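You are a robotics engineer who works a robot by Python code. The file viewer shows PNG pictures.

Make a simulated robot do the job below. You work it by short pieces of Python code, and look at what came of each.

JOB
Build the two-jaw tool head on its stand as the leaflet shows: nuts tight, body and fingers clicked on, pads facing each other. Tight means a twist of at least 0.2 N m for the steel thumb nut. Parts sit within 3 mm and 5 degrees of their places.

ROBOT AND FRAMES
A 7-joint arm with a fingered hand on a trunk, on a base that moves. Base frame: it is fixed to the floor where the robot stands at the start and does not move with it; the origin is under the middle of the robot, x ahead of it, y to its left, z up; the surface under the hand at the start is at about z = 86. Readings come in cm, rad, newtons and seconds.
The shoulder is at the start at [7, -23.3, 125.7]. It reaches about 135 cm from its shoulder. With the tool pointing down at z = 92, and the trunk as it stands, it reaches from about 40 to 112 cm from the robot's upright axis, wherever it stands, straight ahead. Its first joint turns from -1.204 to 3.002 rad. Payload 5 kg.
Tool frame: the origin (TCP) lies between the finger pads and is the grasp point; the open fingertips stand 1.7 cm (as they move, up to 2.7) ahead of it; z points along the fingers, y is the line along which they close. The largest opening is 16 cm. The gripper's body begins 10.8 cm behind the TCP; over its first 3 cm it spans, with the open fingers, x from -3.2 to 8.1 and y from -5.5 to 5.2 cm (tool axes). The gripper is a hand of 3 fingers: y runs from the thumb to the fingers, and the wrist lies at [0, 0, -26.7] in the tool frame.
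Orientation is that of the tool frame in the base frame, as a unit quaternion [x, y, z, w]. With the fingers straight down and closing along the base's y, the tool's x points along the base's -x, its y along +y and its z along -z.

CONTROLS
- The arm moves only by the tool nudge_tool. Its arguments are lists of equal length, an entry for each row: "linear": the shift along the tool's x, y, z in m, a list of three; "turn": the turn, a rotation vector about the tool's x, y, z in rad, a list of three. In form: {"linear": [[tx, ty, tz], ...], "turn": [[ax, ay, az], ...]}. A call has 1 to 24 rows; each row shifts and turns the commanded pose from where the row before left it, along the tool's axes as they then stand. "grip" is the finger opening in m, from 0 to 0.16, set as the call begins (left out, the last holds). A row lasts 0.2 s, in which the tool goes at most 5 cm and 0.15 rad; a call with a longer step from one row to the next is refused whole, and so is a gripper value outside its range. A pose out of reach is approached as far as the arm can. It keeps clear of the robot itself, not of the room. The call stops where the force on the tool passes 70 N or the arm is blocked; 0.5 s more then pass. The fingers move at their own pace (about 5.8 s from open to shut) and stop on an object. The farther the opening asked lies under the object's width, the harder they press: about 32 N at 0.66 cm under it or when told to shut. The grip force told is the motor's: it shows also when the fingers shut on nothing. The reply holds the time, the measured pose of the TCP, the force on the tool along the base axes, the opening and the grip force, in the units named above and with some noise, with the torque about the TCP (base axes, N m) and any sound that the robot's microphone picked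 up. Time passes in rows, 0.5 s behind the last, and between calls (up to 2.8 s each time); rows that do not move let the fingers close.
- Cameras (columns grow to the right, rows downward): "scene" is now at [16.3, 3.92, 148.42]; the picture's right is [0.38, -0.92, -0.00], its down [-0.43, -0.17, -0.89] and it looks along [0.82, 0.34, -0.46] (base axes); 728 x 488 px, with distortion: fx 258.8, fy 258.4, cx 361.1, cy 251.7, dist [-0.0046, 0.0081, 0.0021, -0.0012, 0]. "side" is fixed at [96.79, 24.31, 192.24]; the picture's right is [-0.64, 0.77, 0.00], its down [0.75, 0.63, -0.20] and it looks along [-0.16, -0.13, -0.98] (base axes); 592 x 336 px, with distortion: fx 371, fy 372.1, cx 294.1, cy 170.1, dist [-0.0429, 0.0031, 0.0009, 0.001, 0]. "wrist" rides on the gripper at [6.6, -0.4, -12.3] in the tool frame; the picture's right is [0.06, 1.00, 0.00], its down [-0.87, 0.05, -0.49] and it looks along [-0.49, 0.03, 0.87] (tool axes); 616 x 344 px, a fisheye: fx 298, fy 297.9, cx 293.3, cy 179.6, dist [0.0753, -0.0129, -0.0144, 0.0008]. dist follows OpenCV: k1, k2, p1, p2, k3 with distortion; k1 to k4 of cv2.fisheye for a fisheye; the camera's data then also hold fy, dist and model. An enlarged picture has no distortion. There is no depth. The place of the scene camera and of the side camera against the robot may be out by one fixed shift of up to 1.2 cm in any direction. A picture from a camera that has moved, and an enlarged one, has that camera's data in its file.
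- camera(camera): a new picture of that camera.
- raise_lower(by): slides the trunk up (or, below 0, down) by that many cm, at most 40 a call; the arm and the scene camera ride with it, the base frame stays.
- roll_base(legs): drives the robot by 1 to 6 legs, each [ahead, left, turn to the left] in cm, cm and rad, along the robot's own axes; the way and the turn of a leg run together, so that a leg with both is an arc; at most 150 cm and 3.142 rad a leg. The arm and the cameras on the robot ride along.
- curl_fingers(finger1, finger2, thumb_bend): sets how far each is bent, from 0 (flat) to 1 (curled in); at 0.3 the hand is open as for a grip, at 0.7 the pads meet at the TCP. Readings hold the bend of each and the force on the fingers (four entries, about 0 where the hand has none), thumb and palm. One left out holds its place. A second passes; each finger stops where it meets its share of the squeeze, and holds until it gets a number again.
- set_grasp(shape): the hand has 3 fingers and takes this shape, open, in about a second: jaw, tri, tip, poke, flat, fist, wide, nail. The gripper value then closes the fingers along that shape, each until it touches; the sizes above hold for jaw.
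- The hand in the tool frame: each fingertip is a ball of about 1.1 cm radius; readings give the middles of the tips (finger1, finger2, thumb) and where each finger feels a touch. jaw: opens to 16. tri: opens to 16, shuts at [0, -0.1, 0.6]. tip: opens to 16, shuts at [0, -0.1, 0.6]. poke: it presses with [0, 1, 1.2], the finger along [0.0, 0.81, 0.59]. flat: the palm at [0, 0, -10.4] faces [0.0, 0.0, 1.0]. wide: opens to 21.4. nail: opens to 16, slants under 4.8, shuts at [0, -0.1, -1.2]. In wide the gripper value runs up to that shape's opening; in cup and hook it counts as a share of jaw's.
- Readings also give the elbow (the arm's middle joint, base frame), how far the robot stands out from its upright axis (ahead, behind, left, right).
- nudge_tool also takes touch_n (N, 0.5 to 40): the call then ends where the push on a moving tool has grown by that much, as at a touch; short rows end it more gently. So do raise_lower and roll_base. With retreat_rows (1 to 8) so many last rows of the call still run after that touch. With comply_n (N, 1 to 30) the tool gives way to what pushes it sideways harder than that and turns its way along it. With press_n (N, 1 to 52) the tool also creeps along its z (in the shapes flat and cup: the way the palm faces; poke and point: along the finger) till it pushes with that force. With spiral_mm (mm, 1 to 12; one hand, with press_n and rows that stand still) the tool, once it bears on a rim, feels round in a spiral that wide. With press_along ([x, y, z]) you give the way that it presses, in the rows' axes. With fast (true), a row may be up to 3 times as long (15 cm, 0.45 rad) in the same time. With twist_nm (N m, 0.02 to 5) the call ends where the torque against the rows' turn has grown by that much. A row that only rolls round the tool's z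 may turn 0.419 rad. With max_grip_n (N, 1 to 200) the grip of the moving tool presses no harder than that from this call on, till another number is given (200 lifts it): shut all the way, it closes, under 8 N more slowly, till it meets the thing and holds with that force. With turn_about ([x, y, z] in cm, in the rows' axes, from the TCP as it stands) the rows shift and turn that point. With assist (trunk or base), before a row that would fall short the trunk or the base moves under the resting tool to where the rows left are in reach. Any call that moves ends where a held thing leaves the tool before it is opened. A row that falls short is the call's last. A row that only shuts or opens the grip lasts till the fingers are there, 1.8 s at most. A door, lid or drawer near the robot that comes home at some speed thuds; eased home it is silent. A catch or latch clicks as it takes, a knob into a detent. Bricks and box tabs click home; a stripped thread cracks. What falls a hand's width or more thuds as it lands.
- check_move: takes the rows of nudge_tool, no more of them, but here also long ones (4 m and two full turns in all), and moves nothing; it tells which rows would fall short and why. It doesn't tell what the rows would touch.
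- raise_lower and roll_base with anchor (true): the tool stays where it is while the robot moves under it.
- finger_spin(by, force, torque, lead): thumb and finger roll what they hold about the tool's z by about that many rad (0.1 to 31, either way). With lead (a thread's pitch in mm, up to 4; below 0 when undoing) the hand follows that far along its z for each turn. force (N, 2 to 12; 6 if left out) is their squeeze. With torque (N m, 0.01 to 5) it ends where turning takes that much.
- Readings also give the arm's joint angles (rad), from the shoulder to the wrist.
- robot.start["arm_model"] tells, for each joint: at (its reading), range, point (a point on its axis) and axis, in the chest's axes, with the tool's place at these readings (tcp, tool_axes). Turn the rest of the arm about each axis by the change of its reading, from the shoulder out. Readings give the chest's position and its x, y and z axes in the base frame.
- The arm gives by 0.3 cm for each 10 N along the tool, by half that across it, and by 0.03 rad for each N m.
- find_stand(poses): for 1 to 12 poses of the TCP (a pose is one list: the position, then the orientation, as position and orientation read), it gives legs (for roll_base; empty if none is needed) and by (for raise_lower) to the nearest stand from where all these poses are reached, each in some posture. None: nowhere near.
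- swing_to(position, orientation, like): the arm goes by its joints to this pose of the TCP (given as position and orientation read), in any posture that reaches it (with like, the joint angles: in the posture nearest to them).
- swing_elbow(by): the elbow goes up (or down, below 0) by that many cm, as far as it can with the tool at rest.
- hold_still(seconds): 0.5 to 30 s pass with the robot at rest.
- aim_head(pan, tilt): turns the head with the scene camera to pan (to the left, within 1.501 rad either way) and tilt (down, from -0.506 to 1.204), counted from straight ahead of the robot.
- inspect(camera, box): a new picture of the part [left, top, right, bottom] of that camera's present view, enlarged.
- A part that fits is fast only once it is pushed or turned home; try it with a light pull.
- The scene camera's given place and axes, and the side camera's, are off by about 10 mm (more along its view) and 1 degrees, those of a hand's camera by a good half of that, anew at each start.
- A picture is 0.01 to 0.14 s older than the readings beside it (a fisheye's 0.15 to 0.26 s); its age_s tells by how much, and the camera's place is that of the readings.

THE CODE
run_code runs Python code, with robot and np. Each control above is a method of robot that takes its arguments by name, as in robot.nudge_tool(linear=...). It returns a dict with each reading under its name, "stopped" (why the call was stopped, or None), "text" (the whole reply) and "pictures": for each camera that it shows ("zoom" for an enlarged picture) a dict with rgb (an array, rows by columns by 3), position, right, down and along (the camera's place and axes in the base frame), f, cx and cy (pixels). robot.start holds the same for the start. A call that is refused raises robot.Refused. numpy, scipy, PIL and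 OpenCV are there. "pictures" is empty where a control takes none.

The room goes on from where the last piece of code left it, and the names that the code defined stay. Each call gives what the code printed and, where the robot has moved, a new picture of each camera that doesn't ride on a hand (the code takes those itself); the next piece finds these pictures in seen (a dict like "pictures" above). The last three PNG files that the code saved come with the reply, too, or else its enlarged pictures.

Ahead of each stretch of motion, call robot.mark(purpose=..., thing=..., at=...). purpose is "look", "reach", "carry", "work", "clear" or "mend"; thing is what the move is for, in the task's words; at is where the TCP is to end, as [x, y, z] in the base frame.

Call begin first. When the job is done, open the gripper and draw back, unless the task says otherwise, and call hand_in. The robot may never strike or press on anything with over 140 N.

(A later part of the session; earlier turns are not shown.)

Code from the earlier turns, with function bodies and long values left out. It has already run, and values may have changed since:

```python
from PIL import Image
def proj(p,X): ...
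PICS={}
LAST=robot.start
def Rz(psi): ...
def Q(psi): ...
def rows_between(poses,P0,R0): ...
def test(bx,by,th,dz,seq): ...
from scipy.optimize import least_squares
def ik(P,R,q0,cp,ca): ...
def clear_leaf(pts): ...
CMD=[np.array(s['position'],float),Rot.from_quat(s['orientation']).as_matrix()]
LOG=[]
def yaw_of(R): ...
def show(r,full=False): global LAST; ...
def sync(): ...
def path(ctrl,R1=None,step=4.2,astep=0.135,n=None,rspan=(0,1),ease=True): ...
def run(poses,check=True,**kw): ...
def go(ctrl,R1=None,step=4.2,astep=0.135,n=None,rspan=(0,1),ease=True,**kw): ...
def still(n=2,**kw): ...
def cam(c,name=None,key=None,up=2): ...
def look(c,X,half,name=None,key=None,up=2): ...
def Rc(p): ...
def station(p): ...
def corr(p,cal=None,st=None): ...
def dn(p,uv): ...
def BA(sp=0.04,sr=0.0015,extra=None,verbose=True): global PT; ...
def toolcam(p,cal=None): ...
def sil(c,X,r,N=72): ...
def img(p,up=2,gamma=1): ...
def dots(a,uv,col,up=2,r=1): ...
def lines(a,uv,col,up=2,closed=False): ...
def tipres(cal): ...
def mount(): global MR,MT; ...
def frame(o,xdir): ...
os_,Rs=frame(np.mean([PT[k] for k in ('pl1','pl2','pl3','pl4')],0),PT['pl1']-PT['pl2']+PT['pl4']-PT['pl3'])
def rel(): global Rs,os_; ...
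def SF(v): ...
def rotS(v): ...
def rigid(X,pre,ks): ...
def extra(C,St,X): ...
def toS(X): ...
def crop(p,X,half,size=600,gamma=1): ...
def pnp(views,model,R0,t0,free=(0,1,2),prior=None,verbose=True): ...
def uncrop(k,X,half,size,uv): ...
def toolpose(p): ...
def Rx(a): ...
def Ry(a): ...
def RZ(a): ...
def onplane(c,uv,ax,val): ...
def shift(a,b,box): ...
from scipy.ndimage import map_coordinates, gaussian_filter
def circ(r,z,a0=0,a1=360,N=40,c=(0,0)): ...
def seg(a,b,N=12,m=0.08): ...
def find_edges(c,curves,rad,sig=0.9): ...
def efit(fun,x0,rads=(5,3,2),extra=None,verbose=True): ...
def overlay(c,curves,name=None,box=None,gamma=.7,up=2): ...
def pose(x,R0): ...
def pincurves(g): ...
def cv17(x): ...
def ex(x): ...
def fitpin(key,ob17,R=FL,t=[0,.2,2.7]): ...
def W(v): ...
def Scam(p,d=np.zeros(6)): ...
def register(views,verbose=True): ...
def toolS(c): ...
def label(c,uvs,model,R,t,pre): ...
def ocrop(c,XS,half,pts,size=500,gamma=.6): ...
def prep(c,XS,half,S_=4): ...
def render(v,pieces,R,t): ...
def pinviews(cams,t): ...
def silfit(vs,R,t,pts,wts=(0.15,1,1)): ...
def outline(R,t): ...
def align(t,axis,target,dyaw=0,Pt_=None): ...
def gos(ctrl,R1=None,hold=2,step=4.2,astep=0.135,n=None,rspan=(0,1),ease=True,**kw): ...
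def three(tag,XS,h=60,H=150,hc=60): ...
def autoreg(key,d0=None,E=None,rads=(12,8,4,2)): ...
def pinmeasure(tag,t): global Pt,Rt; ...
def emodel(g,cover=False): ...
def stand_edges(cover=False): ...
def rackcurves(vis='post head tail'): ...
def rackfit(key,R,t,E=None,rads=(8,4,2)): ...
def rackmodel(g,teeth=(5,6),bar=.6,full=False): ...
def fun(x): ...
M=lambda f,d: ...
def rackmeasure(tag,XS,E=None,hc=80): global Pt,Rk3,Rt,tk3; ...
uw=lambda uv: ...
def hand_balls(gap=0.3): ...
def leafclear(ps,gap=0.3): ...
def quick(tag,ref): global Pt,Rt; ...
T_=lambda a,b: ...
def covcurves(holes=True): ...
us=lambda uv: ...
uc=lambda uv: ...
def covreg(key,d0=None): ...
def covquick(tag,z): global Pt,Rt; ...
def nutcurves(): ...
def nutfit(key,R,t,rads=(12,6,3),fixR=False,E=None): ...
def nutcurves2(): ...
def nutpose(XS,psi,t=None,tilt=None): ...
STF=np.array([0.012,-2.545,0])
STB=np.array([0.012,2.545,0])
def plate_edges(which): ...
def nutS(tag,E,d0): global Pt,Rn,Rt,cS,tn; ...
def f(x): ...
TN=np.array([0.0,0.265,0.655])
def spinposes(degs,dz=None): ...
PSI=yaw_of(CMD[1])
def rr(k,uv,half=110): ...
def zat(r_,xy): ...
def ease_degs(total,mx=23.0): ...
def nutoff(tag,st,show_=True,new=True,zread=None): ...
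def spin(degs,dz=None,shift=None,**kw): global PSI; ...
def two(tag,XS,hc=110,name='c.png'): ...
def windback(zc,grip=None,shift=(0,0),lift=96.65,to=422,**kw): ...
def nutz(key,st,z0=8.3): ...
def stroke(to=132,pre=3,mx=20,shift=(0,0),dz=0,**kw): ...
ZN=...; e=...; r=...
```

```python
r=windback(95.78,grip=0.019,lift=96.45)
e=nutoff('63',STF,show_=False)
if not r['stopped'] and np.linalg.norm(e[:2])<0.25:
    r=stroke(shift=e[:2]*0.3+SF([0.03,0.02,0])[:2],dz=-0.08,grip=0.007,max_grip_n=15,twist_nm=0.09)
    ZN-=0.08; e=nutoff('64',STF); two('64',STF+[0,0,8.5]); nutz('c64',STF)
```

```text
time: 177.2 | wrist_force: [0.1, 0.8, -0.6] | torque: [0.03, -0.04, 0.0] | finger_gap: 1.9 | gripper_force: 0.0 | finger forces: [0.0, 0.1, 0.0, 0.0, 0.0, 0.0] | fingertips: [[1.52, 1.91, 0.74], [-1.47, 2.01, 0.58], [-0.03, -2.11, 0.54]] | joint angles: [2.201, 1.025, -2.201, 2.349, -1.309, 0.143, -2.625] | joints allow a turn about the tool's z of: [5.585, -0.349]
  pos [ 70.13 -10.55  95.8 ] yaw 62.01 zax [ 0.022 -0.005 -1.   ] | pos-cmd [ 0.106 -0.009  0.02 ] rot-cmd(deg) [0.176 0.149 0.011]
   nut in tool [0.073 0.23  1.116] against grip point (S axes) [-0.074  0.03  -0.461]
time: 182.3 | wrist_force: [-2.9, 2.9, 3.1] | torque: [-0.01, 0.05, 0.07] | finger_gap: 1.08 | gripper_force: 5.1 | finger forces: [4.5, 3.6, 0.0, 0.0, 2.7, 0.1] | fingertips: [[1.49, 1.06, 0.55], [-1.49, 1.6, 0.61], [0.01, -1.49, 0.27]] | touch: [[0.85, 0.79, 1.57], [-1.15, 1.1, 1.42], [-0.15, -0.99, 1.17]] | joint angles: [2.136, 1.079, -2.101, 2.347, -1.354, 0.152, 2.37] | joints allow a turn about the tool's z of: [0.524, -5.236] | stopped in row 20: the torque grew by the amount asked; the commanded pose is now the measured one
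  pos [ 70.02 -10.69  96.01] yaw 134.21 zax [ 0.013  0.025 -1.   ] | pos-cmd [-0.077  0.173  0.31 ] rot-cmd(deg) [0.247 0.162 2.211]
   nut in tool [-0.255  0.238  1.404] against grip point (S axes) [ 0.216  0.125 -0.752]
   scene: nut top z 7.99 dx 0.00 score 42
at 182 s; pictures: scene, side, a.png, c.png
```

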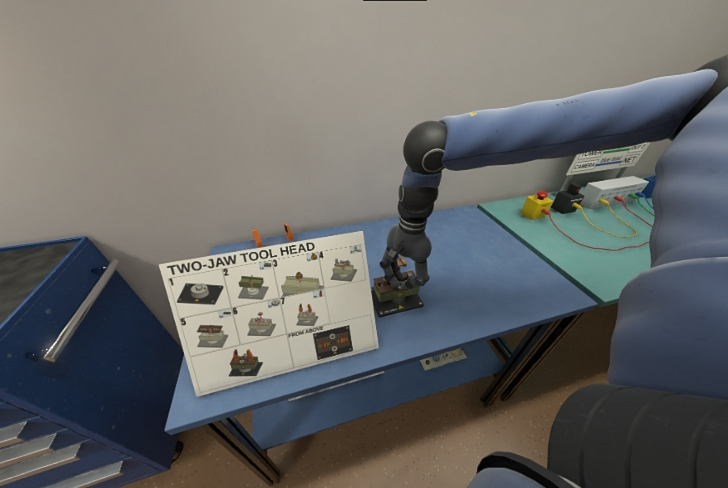

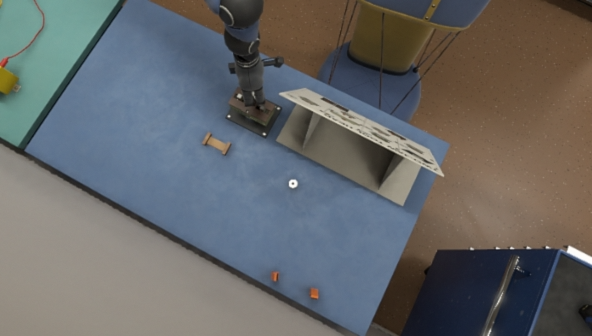

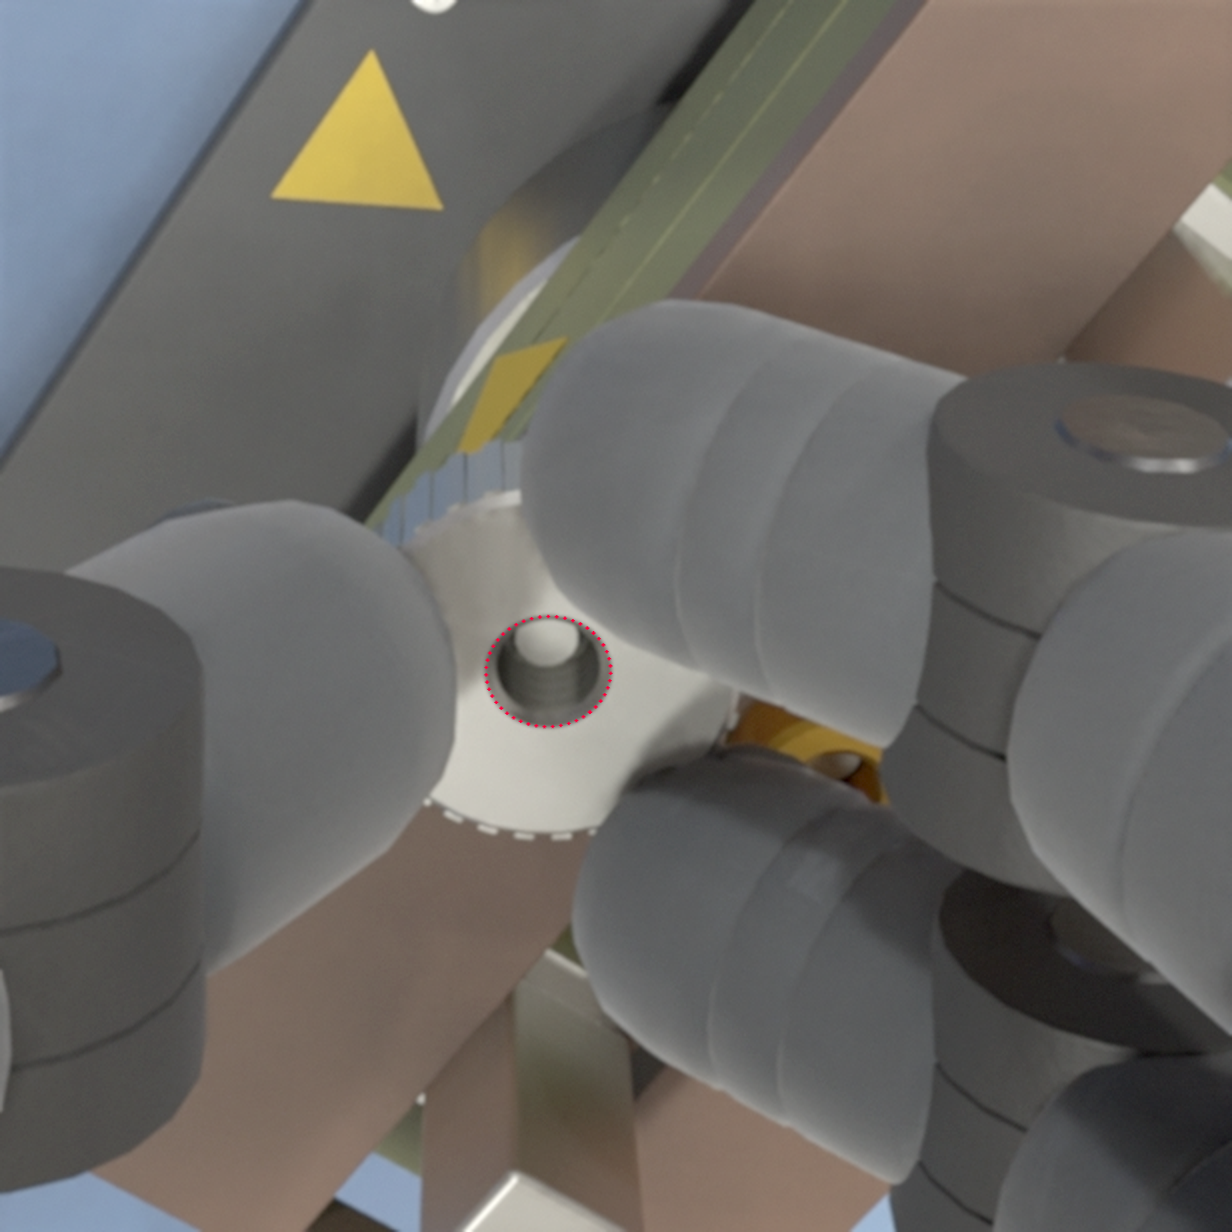

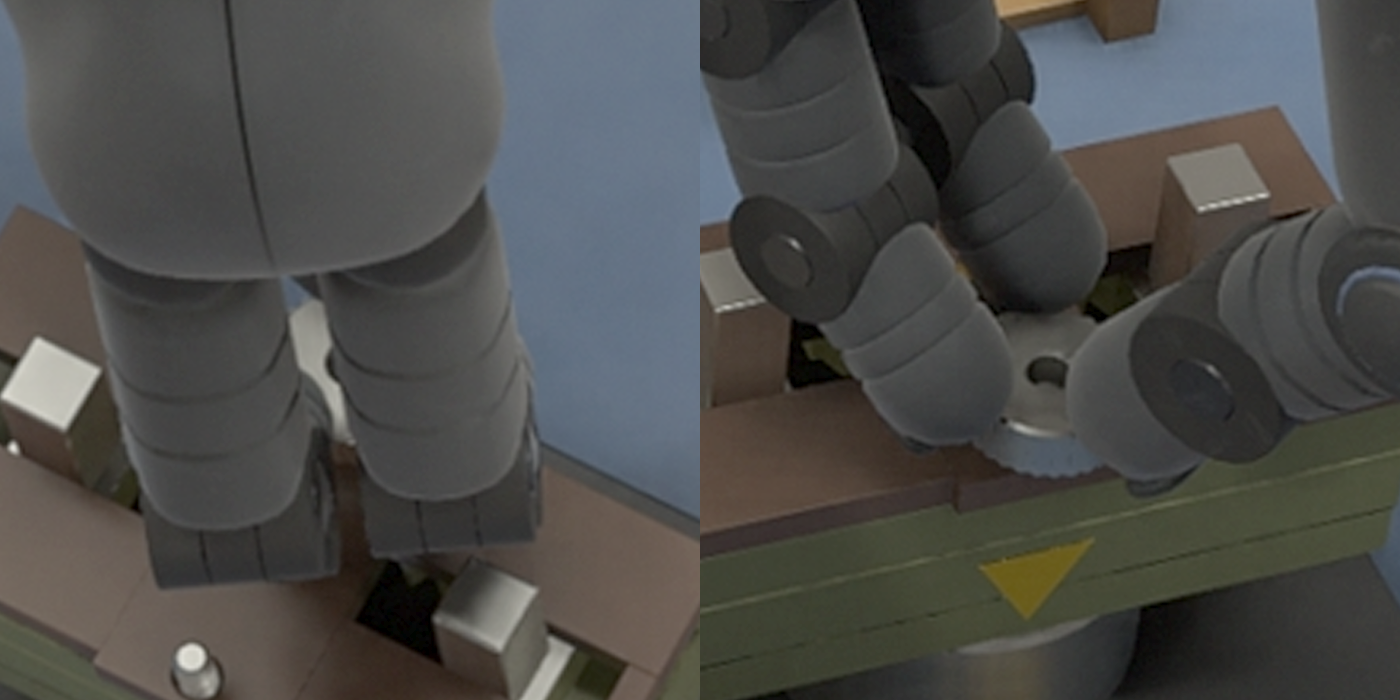

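```python
d=register({'w53b':dict(pl2=(141,369),pl3=(539,19),pl4=(834,561),studB=(682.5,501),sc3=(530,92),sc4=(792,558))},False)
Pt,Rt=toolS(Scam(PICS['w53'],d)); sc=Scam(PICS['c53z']); tc=toolcam(PICS['w53'])
U=lambda uv:dn(PICS['c53z'],uncrop('c53z',W([0,-2,8]),140,1200,uv))
def f(x):
    w,y,z=x; return np.r_[proj(tc,[w,y,z])[0]-dn(PICS['w53'],(130,451)),proj(sc,Pt+Rt@[w,y,z])[0]-U((475,830)),proj(sc,Pt+Rt@[-w,y,z])[0]-U((604,870))]
r_=least_squares(f,[.7,-2.4,1.8]); print('thumb nail',r_.x,r_.fun)
def boxd(P,c,h): return np.linalg.norm(np.maximum(abs(P-c)-h,0),axis=1)
def cyld(P,c,r,top): return np.hypot(np.maximum(np.linalg.norm(P[:,:2]-c,axis=1)-r,0),np.maximum(P[:,2]-top,0))
NW,NY,NZ=r_.x
def tipmodel(gap):
    yt=-(gap/2+1.25); yf=gap/2+1.06; s=np.linspace(0,2.4,13)[:,None]; out={}
    out['T']=(np.array([0,yt,0.48])+s*[0,-np.sin(.55),-np.cos(.55)], seg([NW,NY+1.93+yt,NZ],[-NW,NY+1.93+yt,NZ],9,0))
    for n_,x in (('F1',1.5),('F2',-1.5)): out[n_]=(np.array([x,yf,0.6])+s*[0,np.sin(.875),-np.cos(.875)], seg([x+NW,yf+0.05,1.92],[x-NW,yf+.05,1.92],9,0))
    return out
def tipclear(PS,RS,gap,nuts=()):
    o={}
    for n_,(A,N) in tipmodel(gap).items():
        A=A@RS.T+PS; N=N@RS.T+PS
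        o[n_+'post']=min(boxd(A,np.array([x,y,7.5]),np.array([.58,.58,1.0])).min() for x,y in ((3.69,0.02),(-3.73,0.06)))-1.1
        o[n_+'hub']=min(cyld(A,[0.02,0.02],.64,7.06).min()-1.1,cyld(N,[0.02,0.02],.64,7.06).min())
        o[n_+'z']=N[:,2].min()
        for c_ in nuts: o[n_+'nut']=min(cyld(A,c_[:2],1.29,7.98).min()-1.1,cyld(N,c_[:2],1.29,7.98).min())
    return o
for gap,psis in ((2.1,(256,252,248,244)),(1.15,(252,244,236,228,220,212,204,196))):
    for ps_ in psis:
        RS=Rs.T@Rz(ps_); PS=STF+[0,0,7.95]-RS@[0,.27,.62]
        print(gap,ps_,' '.join('%s %.2f'%kv for kv in tipclear(PS,RS,gap).items()))
```

```text
thumb nail [ 0.73  -2.379  1.666] [ 0.202  0.48  -1.044  0.035  0.356  0.812]
2.1 256 Tpost 0.70 Thub 0.05 Tz 6.90 F1post 3.90 F1hub 3.26 F1z 6.65 F2post 2.09 F2hub 2.54 F2z 6.65
2.1 252 Tpost 0.52 Thub 0.13 Tz 6.90 F1post 4.01 F1hub 3.28 F1z 6.65 F2post 1.92 F2hub 2.45 F2z 6.65
2.1 248 Tpost 0.34 Thub 0.24 Tz 6.90 F1post 4.12 F1hub 3.29 F1z 6.65 F2post 1.76 F2hub 2.36 F2z 6.65
2.1 244 Tpost 0.18 Thub 0.35 Tz 6.90 F1post 4.22 F1hub 3.29 F1z 6.65 F2post 1.59 F2hub 2.25 F2z 6.65
1.15 252 Tpost 0.74 Thub 0.00 Tz 6.90 F1post 3.54 F1hub 2.90 F1z 6.65 F2post 1.63 F2hub 2.00 F2z 6.65
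1.15 244 Tpost 0.45 Thub 0.29 Tz 6.90 F1post 3.74 F1hub 2.94 F1z 6.65 F2post 1.36 F2hub 1.80 F2z 6.65
1.15 236 Tpost 0.20 Thub 0.50 Tz 6.90 F1post 3.93 F1hub 2.96 F1z 6.65 F2post 1.11 F2hub 1.59 F2z 6.65
1.15 228 Tpost 0.05 Thub 0.73 Tz 6.90 F1post 3.90 F1hub 2.95 F1z 6.65 F2post 0.90 F2hub 1.37 F2z 6.65
1.15 220 Tpost 0.06 Thub 0.96 Tz 6.90 F1post 3.67 F1hub 2.92 F1z 6.65 F2post 0.67 F2hub 1.14 F2z 6.65
1.15 212 Tpost 0.23 Thub 1.20 Tz 6.90 F1post 3.39 F1hub 2.88 F1z 6.65 F2post 0.40 F2hub 0.91 F2z 6.65
1.15 204 Tpost 0.50 Thub 1.43 Tz 6.90 F1post 3.06 F1hub 2.81 F1z 6.65 F2post 0.12 F2hub 0.67 F2z 6.65
1.15 196 Tpost 0.82 Thub 1.65 Tz 6.90 F1post 2.70 F1hub 2.72 F1z 6.65 F2post -0.11 F2hub 0.44 F2z 6.65
at 182 s; pictures: none, as the robot has not moved
```

```python
r=windback(96.1,grip=0.021,shift=e[:2]*0.7,lift=96.5,to=247)
e=nutoff('65',STF)
two('65',STF+[0,0,8.5]); nutz('c65',STF)
```

```text
time: 184.4 | wrist_force: [0.4, -1.1, 0.2] | torque: [0.04, -0.02, 0.0] | finger_gap: 2.08 | gripper_force: 0.0 | finger forces: [0.0, 0.1, 0.0, 0.1, 0.0, 0.0] | fingertips: [[1.46, 2.09, 0.64], [-1.55, 2.09, 0.66], [0.01, -2.28, 0.46]] | joint angles: [2.155, 1.047, -2.138, 2.311, -1.351, 0.194, 0.384] | joints allow a turn about the tool's z of: [2.618, -3.316]
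  pos [ 70.58 -10.79  96.  ] yaw 246.91 zax [-0.025 -0.002 -1.   ] | pos-cmd [-0.017 -0.066 -0.1  ] rot-cmd(deg) [-0.241 -0.173 -0.087]
   nut in tool [-0.021  0.172  1.394] against grip point (S axes) [ 0.033  0.07  -0.741]
   scene: nut top z 7.76 dx 0.06 score 31
at 184 s; pictures: scene, side, a.png, c.png
```

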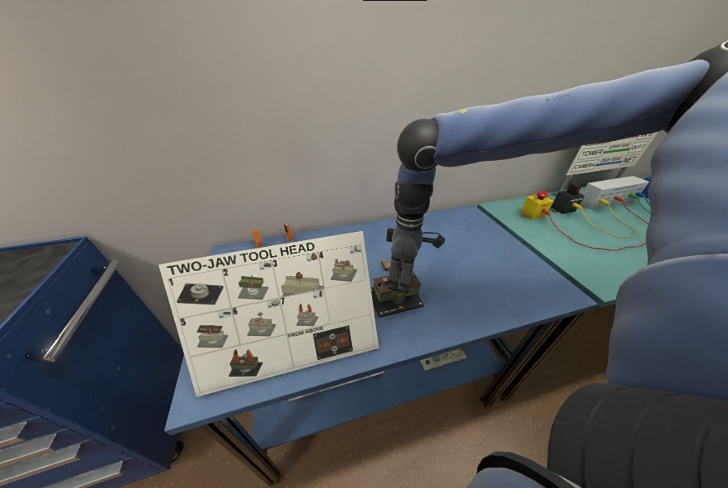

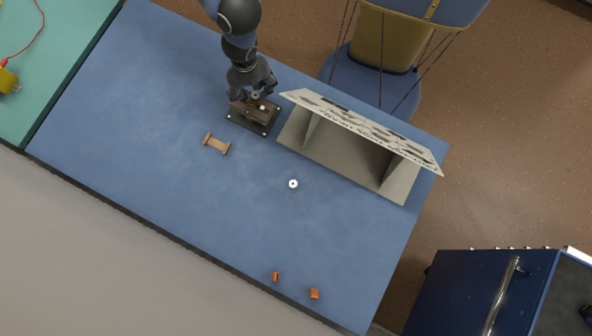

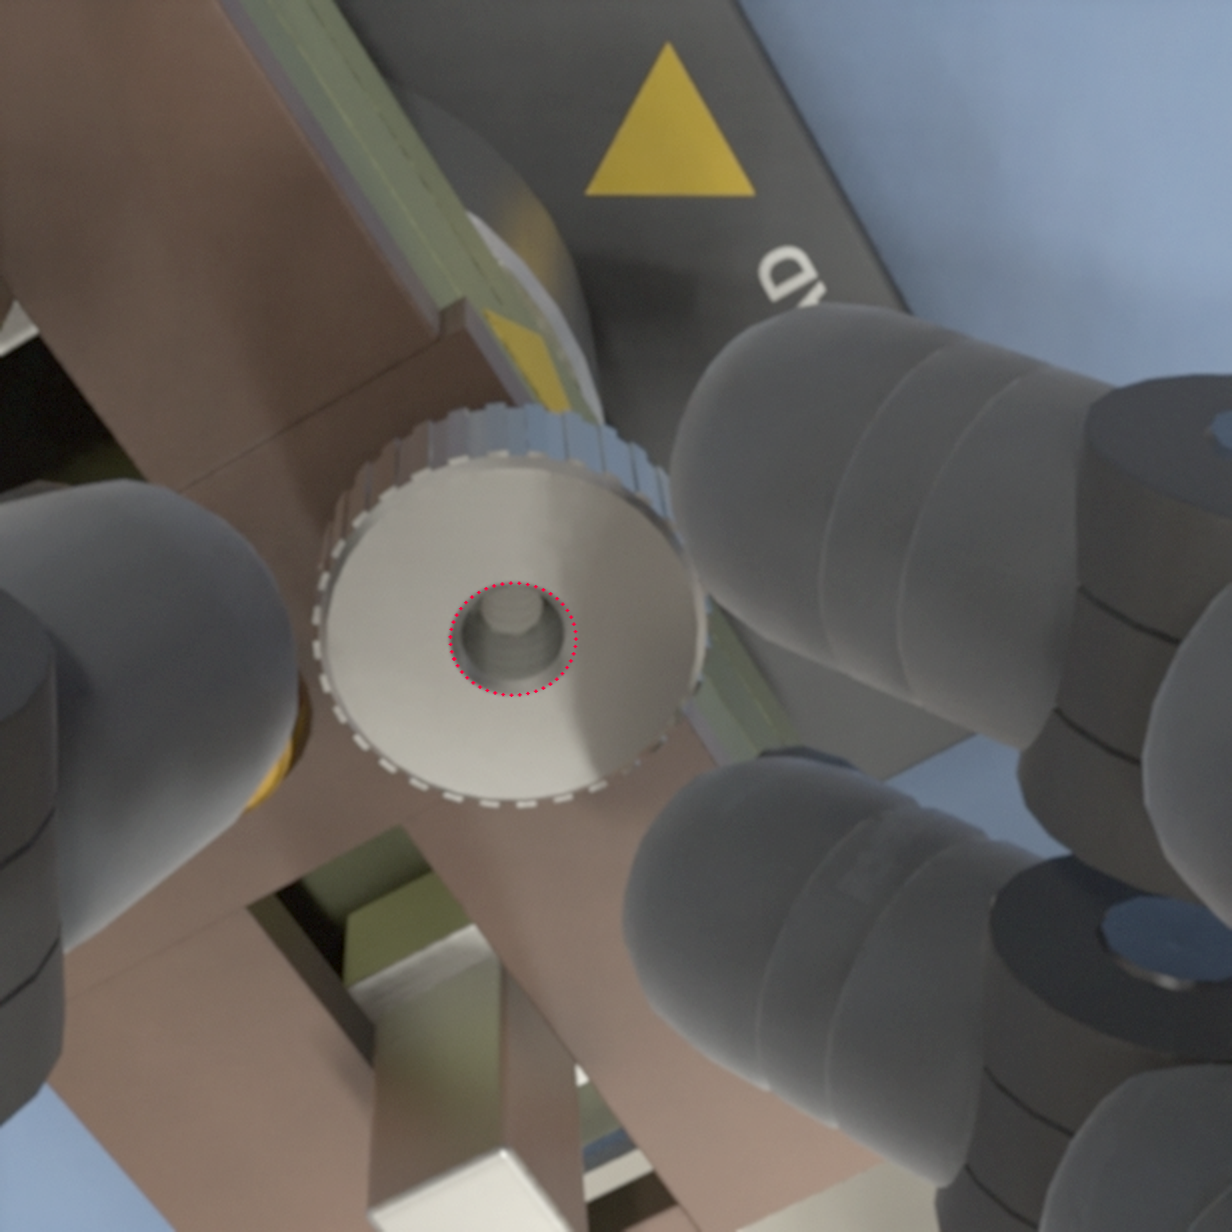

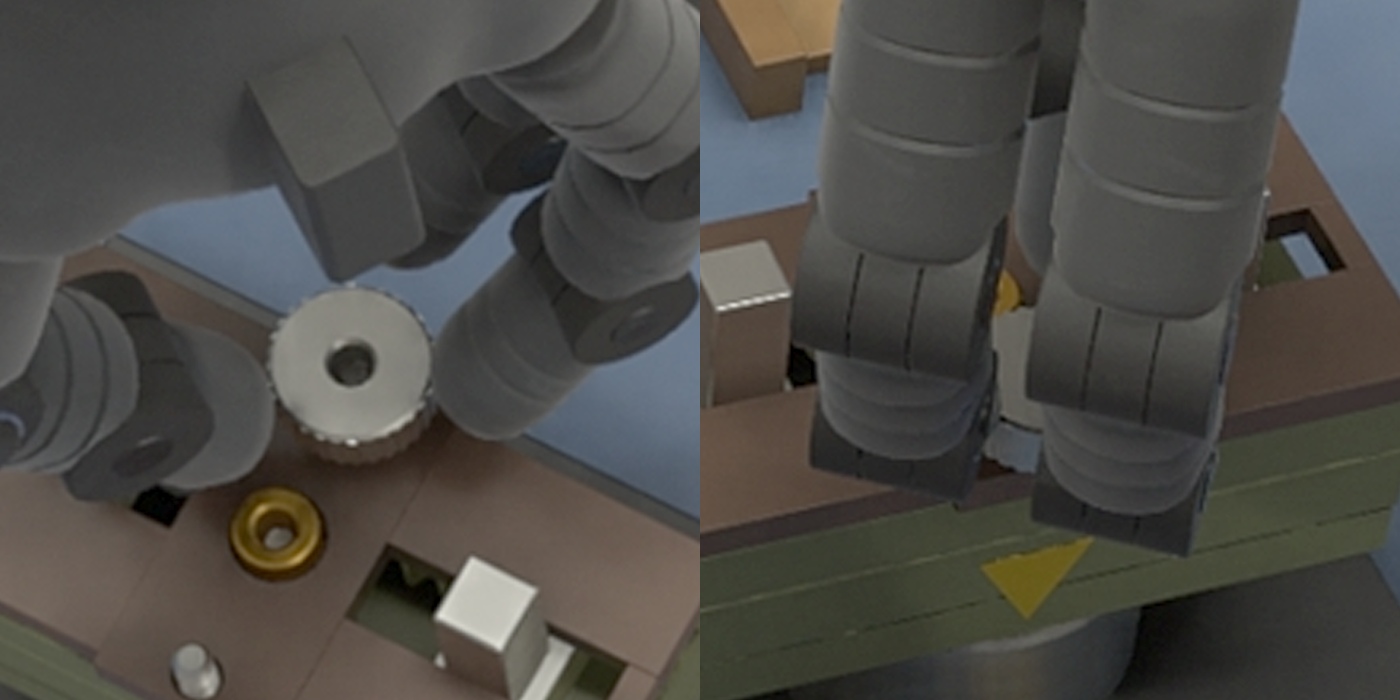

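```python
z0=CMD[0][2]; zr0=LAST['position'][2]
C=CMD[0]+CMD[1]@TN; R0=Rz(247)@Rx(-0.3); P=C-R0@TN+np.r_[e[:2]*0.4,0]
r=run([(P+[0,0,-h],R0) for h in (0.25,0.5,0.62,0.7,0.78,0.86)],touch_n=2)
if r['stopped']: CMD[0][2]=z0+(LAST['position'][2]-zr0)
e=nutoff('66',STF)
```

```text
time: 186.4 | wrist_force: [-0.1, 0.2, 0.5] | torque: [0.02, -0.05, -0.01] | finger_gap: 2.12 | gripper_force: 0.0 | finger forces: [0.0, 0.1, 0.0, 0.0, 0.9, 0.1] | fingertips: [[1.46, 2.09, 0.64], [-1.55, 2.09, 0.66], [0.01, -2.28, 0.46]] | touch: [-, -, [-0.46, -2.43, 1.9]] | joint angles: [2.143, 1.049, -2.14, 2.321, -1.344, 0.157, 0.393] | joints allow a turn about the tool's z of: [2.618, -3.316] | stopped in row 6: the force on the tool changed by as much as was asked; the commanded pose now lies on the row's line, as far along as the tool got
  pos [ 70.67 -10.91  95.18] yaw 246.84 zax [-0.004 -0.001 -1.   ] | pos-cmd [ 0.058 -0.179 -0.066] rot-cmd(deg) [-0.149 -0.022 -0.16 ]
   nut in tool [-0.033  0.299  0.571] against grip point (S axes) [-0.046 -0.009  0.084]
at 186 s; pictures: scene, side, a.png
```

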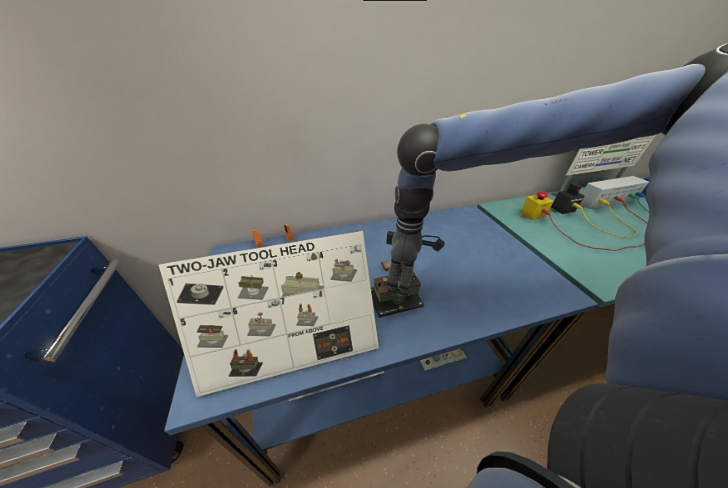

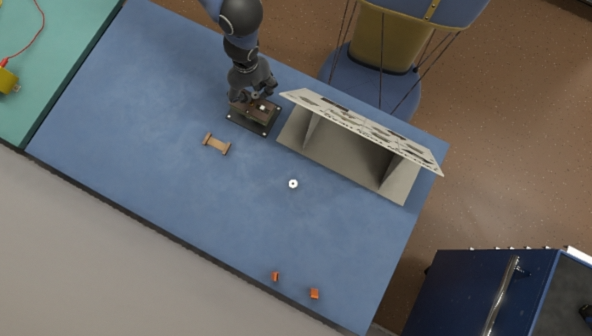

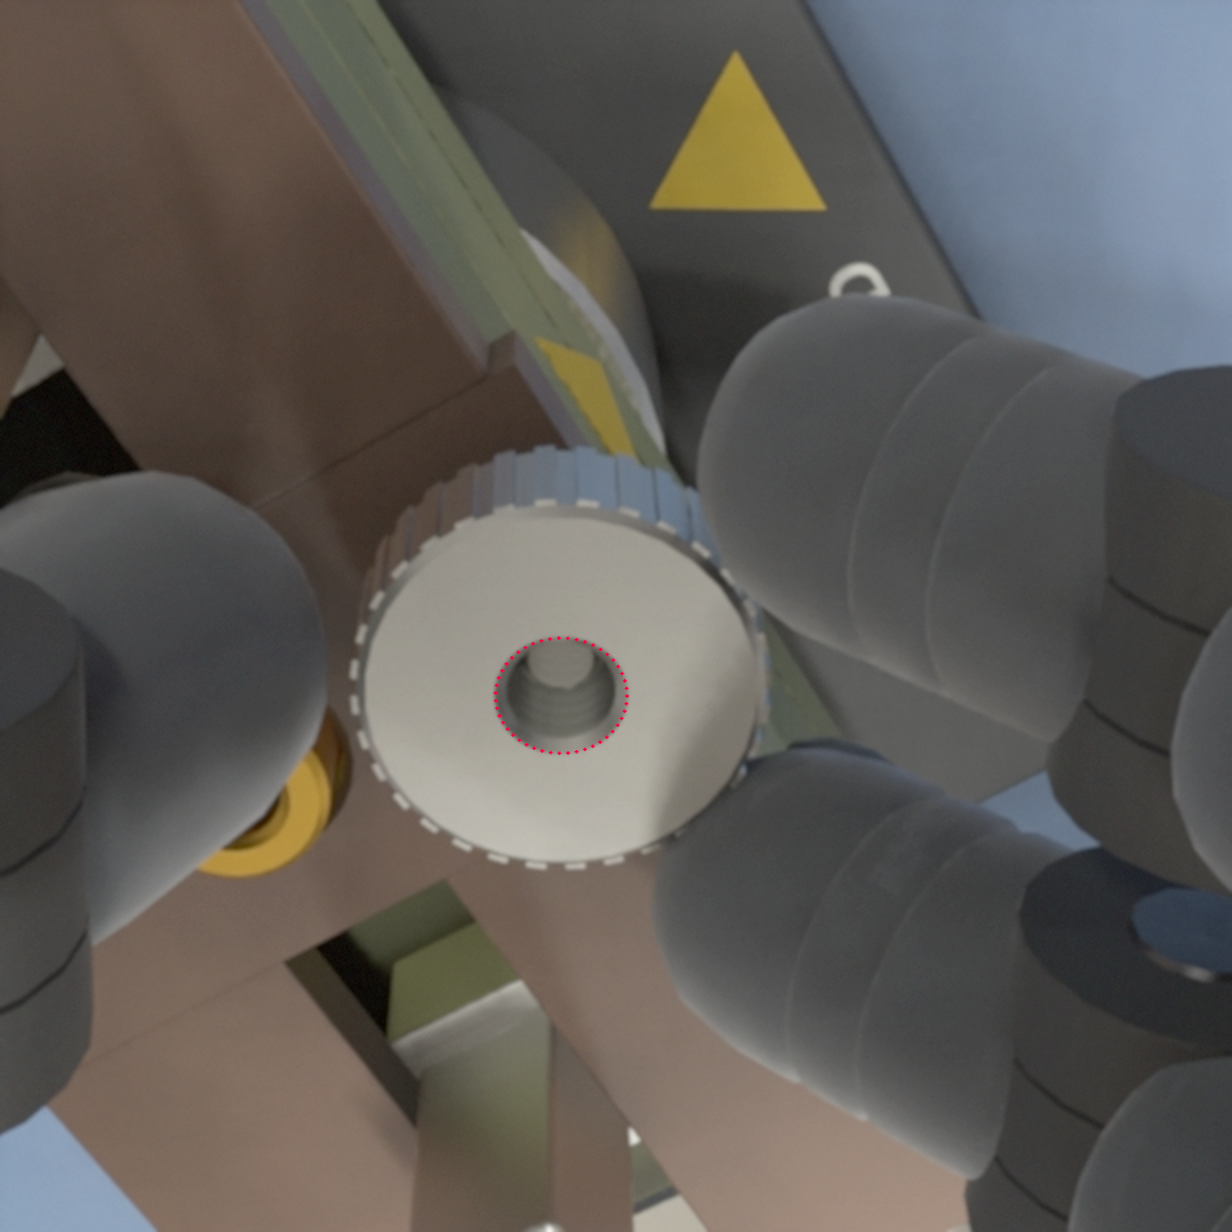

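```python
r=run([(CMD[0]+[0,0,0.04],CMD[1])]*8,grip=0.0,max_grip_n=24)
e=nutoff('67',STF,show_=False)
if LAST['gripper_force']>15:
    r=spin(-np.arange(1,15)*2.8,twist_nm=0.35)
e=nutoff('68',STF); two('68',STF+[0,0,8.5])
```

```text
time: 188.7 | wrist_force: [2.1, -2.2, -0.9] | mean force: [2.19, -1.47, -0.02] | torque: [0.02, 0.0, 0.04] | finger_gap: 1.46 | gripper_force: 23.8 | finger forces: [10.2, 10.4, 0.1, 0.1, 21.9, 0.0] | fingertips: [[1.52, 1.65, 0.64], [-1.56, 1.71, 0.65], [-0.05, -1.8, 0.38]] | touch: [[0.88, 1.12, 0.6], [-0.96, 1.2, 0.61], [-0.02, -0.88, 0.51]] | joint angles: [2.143, 1.049, -2.14, 2.321, -1.344, 0.157, 0.394] | joints allow a turn about the tool's z of: [2.618, -3.316]
  pos [ 70.66 -10.9   95.15] yaw 246.90 zax [-0.006  0.001 -1.   ] | pos-cmd [ 0.048 -0.169 -0.17 ] rot-cmd(deg) [-0.053  0.042 -0.097]
   nut in tool [-0.027  0.285  0.541] against grip point (S axes) [-0.033 -0.001  0.114]
time: 192.1 | wrist_force: [-5.5, -7.5, 0.2] | torque: [0.01, -0.04, 0.15] | finger_gap: 1.42 | gripper_force: 24.0 | finger forces: [14.2, 13.2, 0.1, 0.1, 22.0, 0.0] | fingertips: [[1.52, 1.33, 0.47], [-1.52, 1.82, 0.62], [-0.03, -1.71, 0.39]] | touch: [[0.97, 0.78, 0.54], [-1.07, 1.22, 0.58], [-0.17, -0.96, 0.5]] | joint angles: [2.129, 1.056, -2.122, 2.328, -1.356, 0.154, 1.075] | joints allow a turn about the tool's z of: [1.92, -4.014]
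  pos [ 70.35 -11.12  95.18] yaw 208.02 zax [-0.002 -0.    -1.   ] | pos-cmd [-0.141 -0.256 -0.14 ] rot-cmd(deg) [-0.293 -0.029  0.217]
   nut in tool [-0.233  0.293  0.569] against grip point (S axes) [-0.092  0.216  0.085]
at 192 s; pictures: scene, side, a.png, c.png
```

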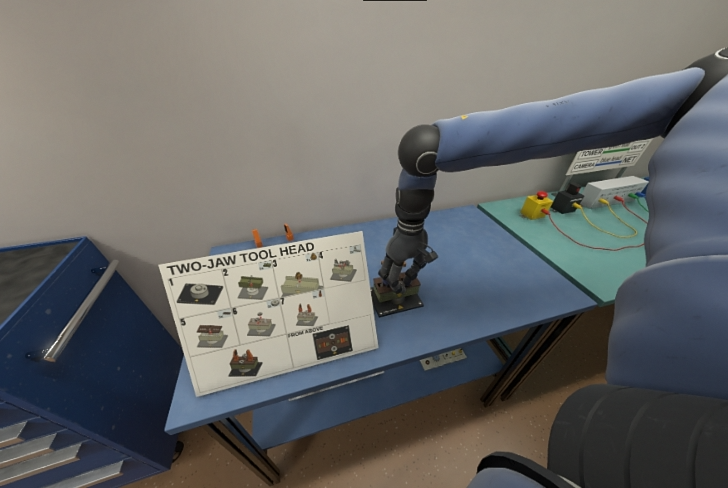

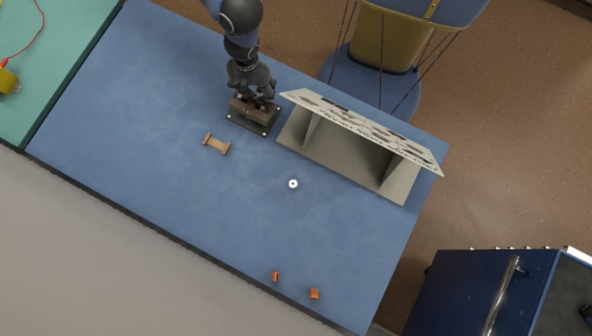

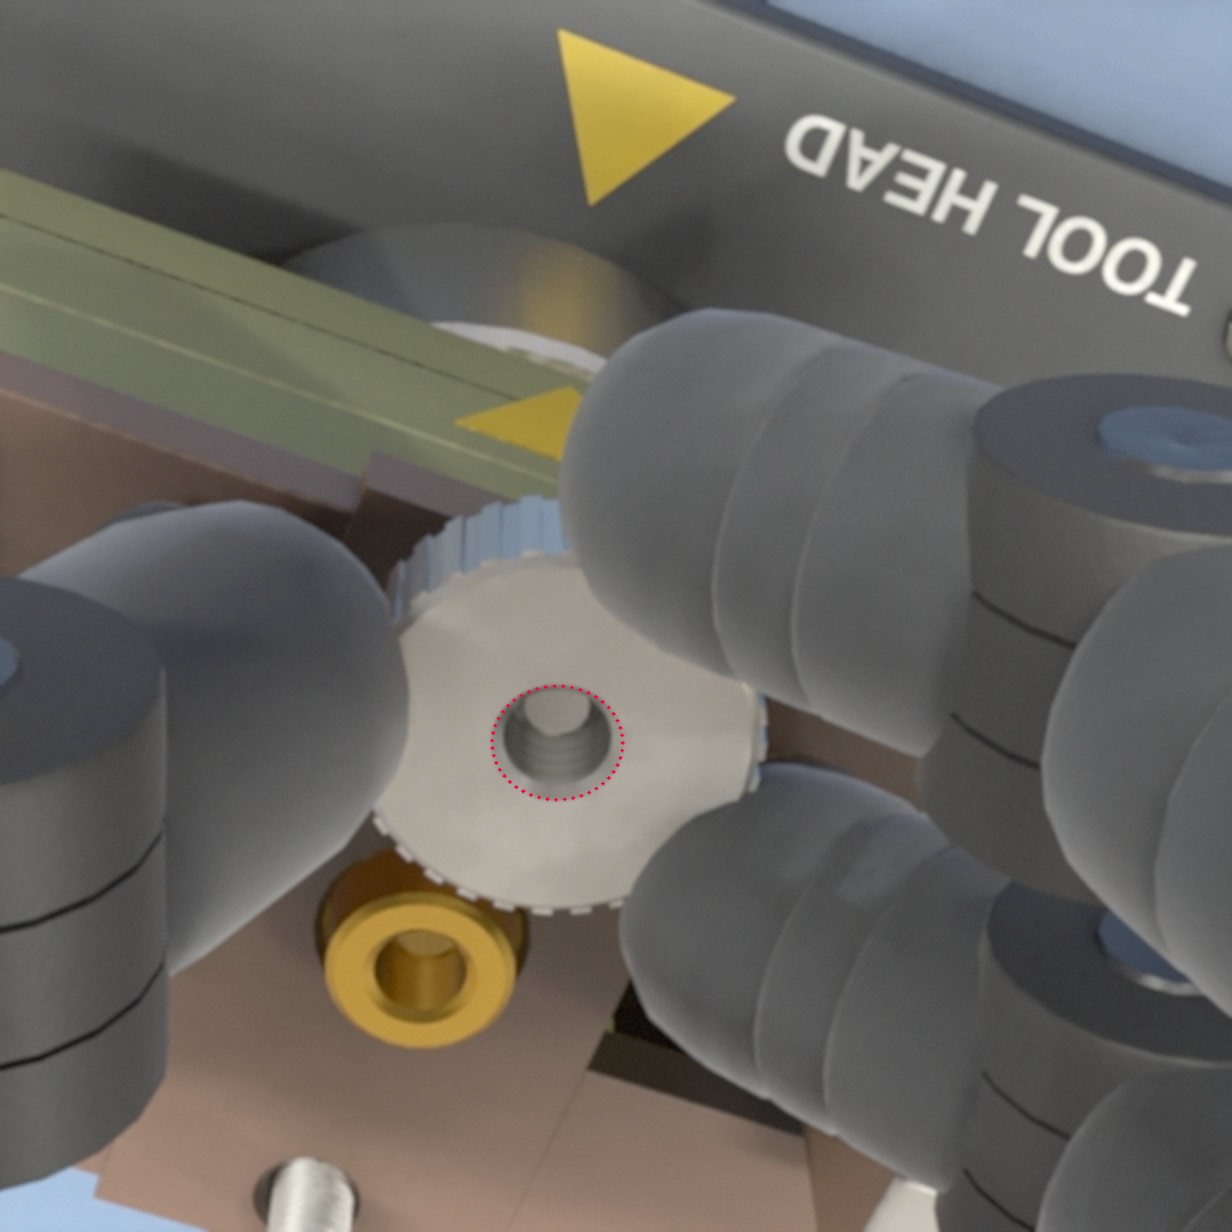

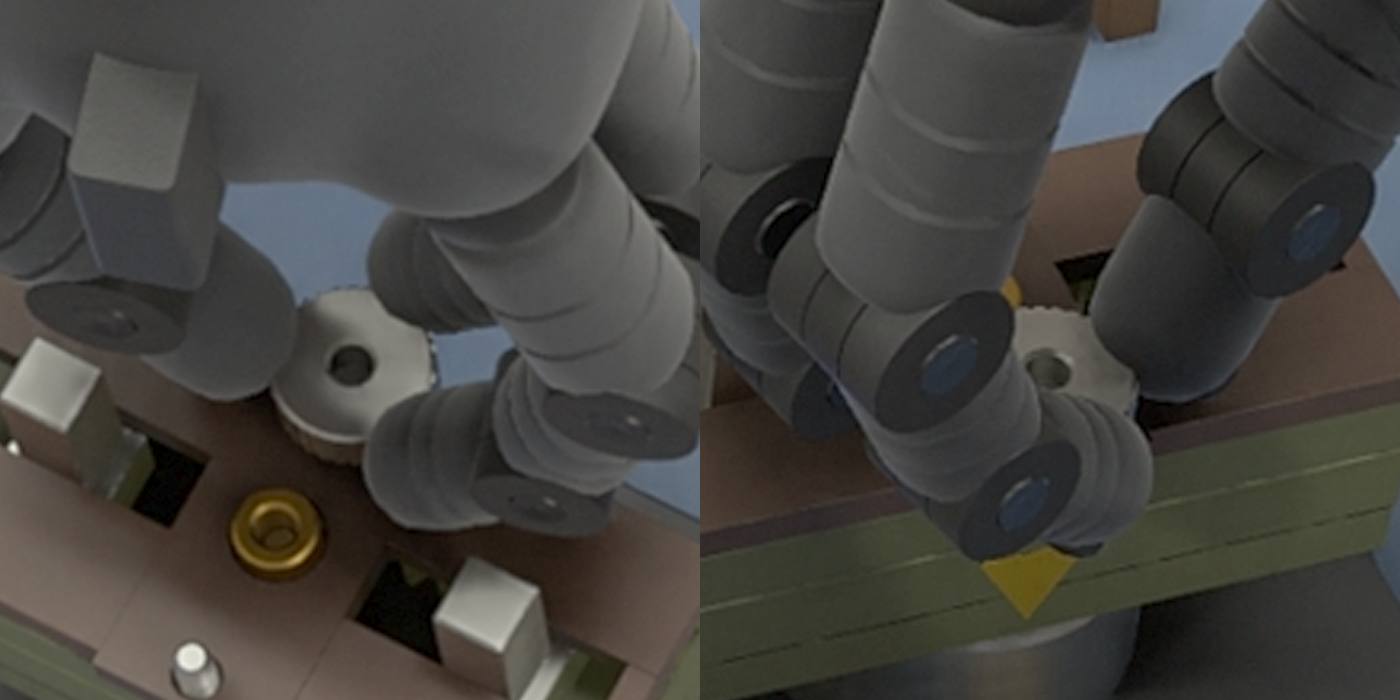

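```python
def knurl(tag,a0=140,a1=215,zn=None,plot=False):
    global ZN
    old=ZN; ZN=zn or ZN; e=nutoff(tag,STF if zn!='B' else STB,False,False); ZN=old
    p=PICS['w'+tag]; Pw,Rw=toolpose(p); c=toolcam(p); t=TN+Rw.T@e; y=yaw_of(Rw)
    a=np.radians(y+np.linspace(a0,a1,400)); X=t+np.c_[1.275*np.cos(a),1.275*np.sin(a),np.full(400,-0.06)]@Rw
    g=map_coordinates(np.asarray(p['rgb']).astype(float).mean(2),proj(c,X)[:,::-1].T,order=1); g=(g-gaussian_filter(g,40))*np.hanning(400)
    z=(g*np.exp(1j*30*a)).sum(); print(tag,'yaw %.1f'%y,'phase %.1f deg'%(np.degrees(np.angle(z))/30%12),'amp %.1f'%(abs(z)/100),[round(abs((g*np.exp(1j*k*a)).sum())/100,1) for k in (28,30,32)])
for t_ in ('64','65','66','67','68'): knurl(t_)
print([ (l['time'],l['torque']) for l in LOG[-4:]])
for i in range(4): 
    q=robot.camera(camera='side'); print(q.get('torque'),q.get('wrist_force'),q.get('time'))
```

```text
nut in tool [-0.255  0.238  1.404] against grip point (S axes) [ 0.216  0.125 -0.752]
64 yaw 134.0 phase 10.7 deg amp 39.6 [np.float64(30.1), np.float64(39.6), np.float64(43.8)]
   nut in tool [-0.021  0.172  1.394] against grip point (S axes) [ 0.033  0.07  -0.741]
65 yaw 246.9 phase 3.5 deg amp 19.8 [np.float64(13.7), np.float64(19.8), np.float64(22.5)]
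   nut in tool [-0.033  0.299  0.571] against grip point (S axes) [-0.046 -0.009  0.084]
66 yaw 246.8 phase 3.6 deg amp 35.0 [np.float64(25.0), np.float64(35.0), np.float64(38.9)]
   nut in tool [-0.027  0.285  0.541] against grip point (S axes) [-0.033 -0.001  0.114]
67 yaw 246.8 phase 3.9 deg amp 36.7 [np.float64(29.7), np.float64(36.7), np.float64(38.4)]
   nut in tool [-0.233  0.293  0.569] against grip point (S axes) [-0.092  0.216  0.085]
68 yaw 208.0 phase 3.8 deg amp 42.9 [np.float64(32.3), np.float64(42.9), np.float64(46.9)]
[(184.4, [0.04, -0.02, 0.0]), (186.4, [0.02, -0.05, -0.01]), (188.7, [0.02, 0.0, 0.04]), (192.1, [0.01, -0.04, 0.15])]
None None None
None None None
None None None
None None None
at 192 s; pictures: none, as the robot has not moved
```

```python
def knurl(tag,st,a0=140,a1=215):
    e=nutoff(tag,st,False,False)
    p=PICS['w'+tag]; Pw,Rw=toolpose(p); c=toolcam(p); t=TN+Rw.T@e; y=yaw_of(Rw)
    a=np.radians(y+np.linspace(a0,a1,400)); X=t+np.c_[1.275*np.cos(a),1.275*np.sin(a),np.full(400,-0.06)]@Rw
    g=map_coordinates(np.asarray(p['rgb']).astype(float).mean(2),proj(c,X)[:,::-1].T,order=1); g=(g-gaussian_filter(g,40))*np.hanning(400)
    z=(g*np.exp(1j*32*a)).sum(); print(tag,'yaw %.1f'%y,'phase %.1f deg'%(np.degrees(np.angle(z))/32%11.25),'amp %.1f'%(abs(z)/100))
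for t_ in ('64','65','66','67','68'): knurl(t_,STF)
def topview(tag,st,n=600,h=1.5):
    e=nutoff(tag,st,False,False); p=PICS['w'+tag]; Pw,Rw=toolpose(p); c=toolcam(p); t=TN+Rw.T@e
    xx,yy=np.meshgrid(np.linspace(-h,h,n),np.linspace(h,-h,n)); X=t+np.c_[xx.ravel(),yy.ravel(),np.zeros(n*n)]@Rw
    g=map_coordinates(np.asarray(p['rgb']).astype(float).mean(2),proj(c,X)[:,::-1].T,order=1).reshape(n,n)
    return np.clip(128+12*(gaussian_filter(g,4)-gaussian_filter(g,25)),0,255).astype(np.uint8)
Image.fromarray(np.hstack([topview(t_,STF) for t_ in ('66','67','68')])).save('a.png')
```

```text
nut in tool [-0.255  0.238  1.404] against grip point (S axes) [ 0.216  0.125 -0.752]
64 yaw 134.0 phase 6.8 deg amp 43.8
   nut in tool [-0.021  0.172  1.394] against grip point (S axes) [ 0.033  0.07  -0.741]
65 yaw 246.9 phase 7.3 deg amp 22.5
   nut in tool [-0.033  0.299  0.571] against grip point (S axes) [-0.046 -0.009  0.084]
66 yaw 246.8 phase 7.4 deg amp 38.9
   nut in tool [-0.027  0.285  0.541] against grip point (S axes) [-0.033 -0.001  0.114]
67 yaw 246.8 phase 7.4 deg amp 38.4
   nut in tool [-0.233  0.293  0.569] against grip point (S axes) [-0.092  0.216  0.085]
68 yaw 208.0 phase 5.0 deg amp 46.9
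   nut in tool [-0.033  0.299  0.571] against grip point (S axes) [-0.046 -0.009  0.084]
   nut in tool [-0.027  0.285  0.541] against grip point (S axes) [-0.033 -0.001  0.114]
   nut in tool [-0.233  0.293  0.569] against grip point (S axes) [-0.092  0.216  0.085]
at 192 s; pictures: a.png
```

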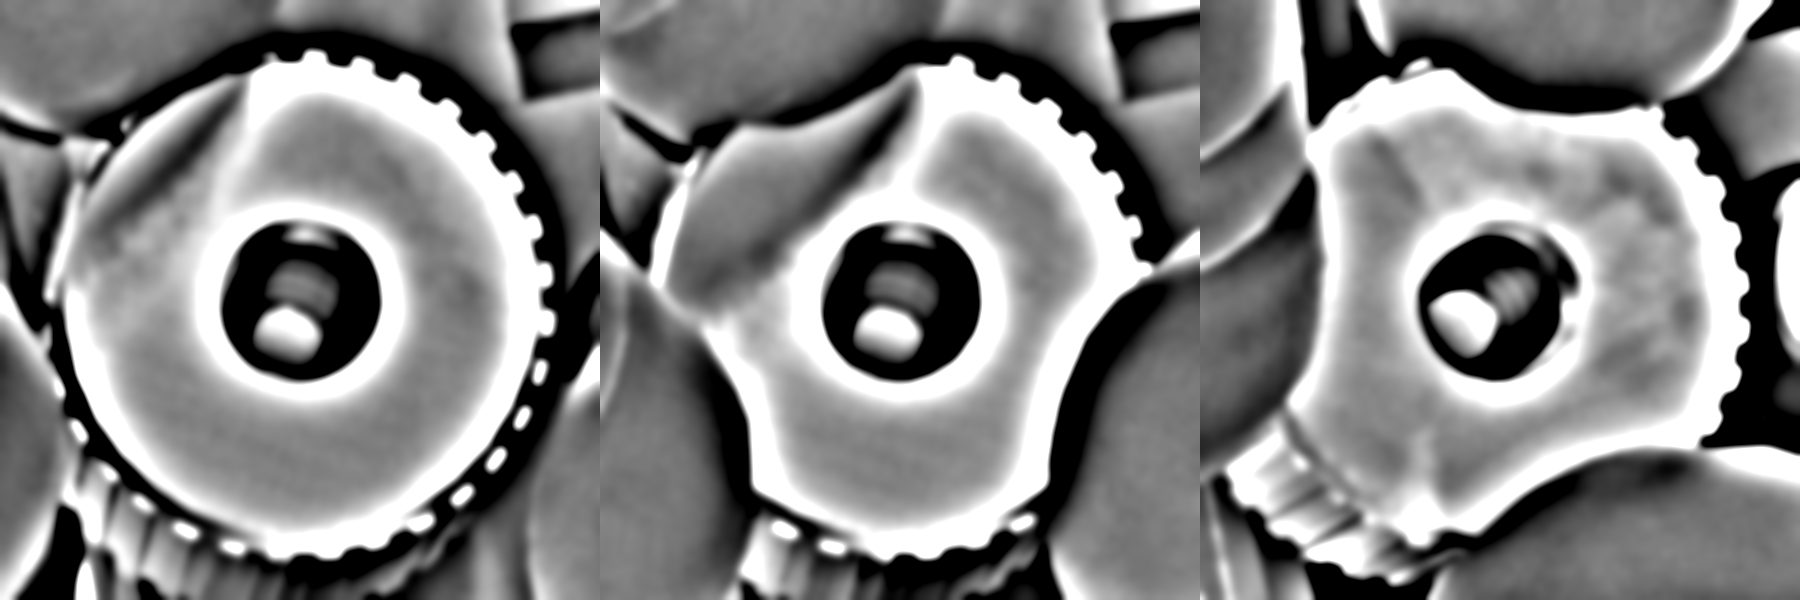

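```python
def grain(tag,st,n=400,h=1.3):
    e=nutoff(tag,st,False,False); p=PICS['w'+tag]; Pw,Rw=toolpose(p); c=toolcam(p); t=TN+Rw.T@e
    xx,yy=np.meshgrid(np.linspace(-h,h,n),np.linspace(h,-h,n)); X=t+np.c_[xx.ravel(),yy.ravel(),np.zeros(n*n)]@Rw
    g=map_coordinates(np.asarray(p['rgb']).astype(float).mean(2),proj(c,X)[:,::-1].T,order=1).reshape(n,n)
    hp=gaussian_filter(g,1.2)-gaussian_filter(g,4); rr_=np.hypot(xx,yy); gr=np.hypot(*np.gradient(gaussian_filter(g,6)))
    m=gaussian_filter(((rr_>0.5)&(rr_<1.08)&(gr<0.35)).astype(float),2); hp=np.clip(hp,-2,2)*m
    F=gaussian_filter(abs(np.fft.fftshift(np.fft.fft2(hp,(1024,1024))))**2,1.0); A=np.arange(0,180,1.); k=np.arange(40,170)
    S=np.array([map_coordinates(F,[512-k*np.sin(np.radians(a+90)),512+k*np.cos(np.radians(a+90))],order=1).sum() for a in A])
    print(tag,'grain at',A[S.argmax()],'peak ratio %.1f'%(S.max()/np.median(S))); return np.clip(128+100*hp,0,255).astype(np.uint8)
Image.fromarray(np.hstack([grain(t_,STF) for t_ in ('65','66','67','68')])).save('a.png')
```

```text
nut in tool [-0.021  0.172  1.394] against grip point (S axes) [ 0.033  0.07  -0.741]
65 grain at 161.0 peak ratio 1.8
   nut in tool [-0.033  0.299  0.571] against grip point (S axes) [-0.046 -0.009  0.084]
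66 grain at 162.0 peak ratio 2.6
   nut in tool [-0.027  0.285  0.541] against grip point (S axes) [-0.033 -0.001  0.114]
67 grain at 164.0 peak ratio 3.2
   nut in tool [-0.233  0.293  0.569] against grip point (S axes) [-0.092  0.216  0.085]
68 grain at 30.0 peak ratio 2.5
at 192 s; pictures: a.png
```

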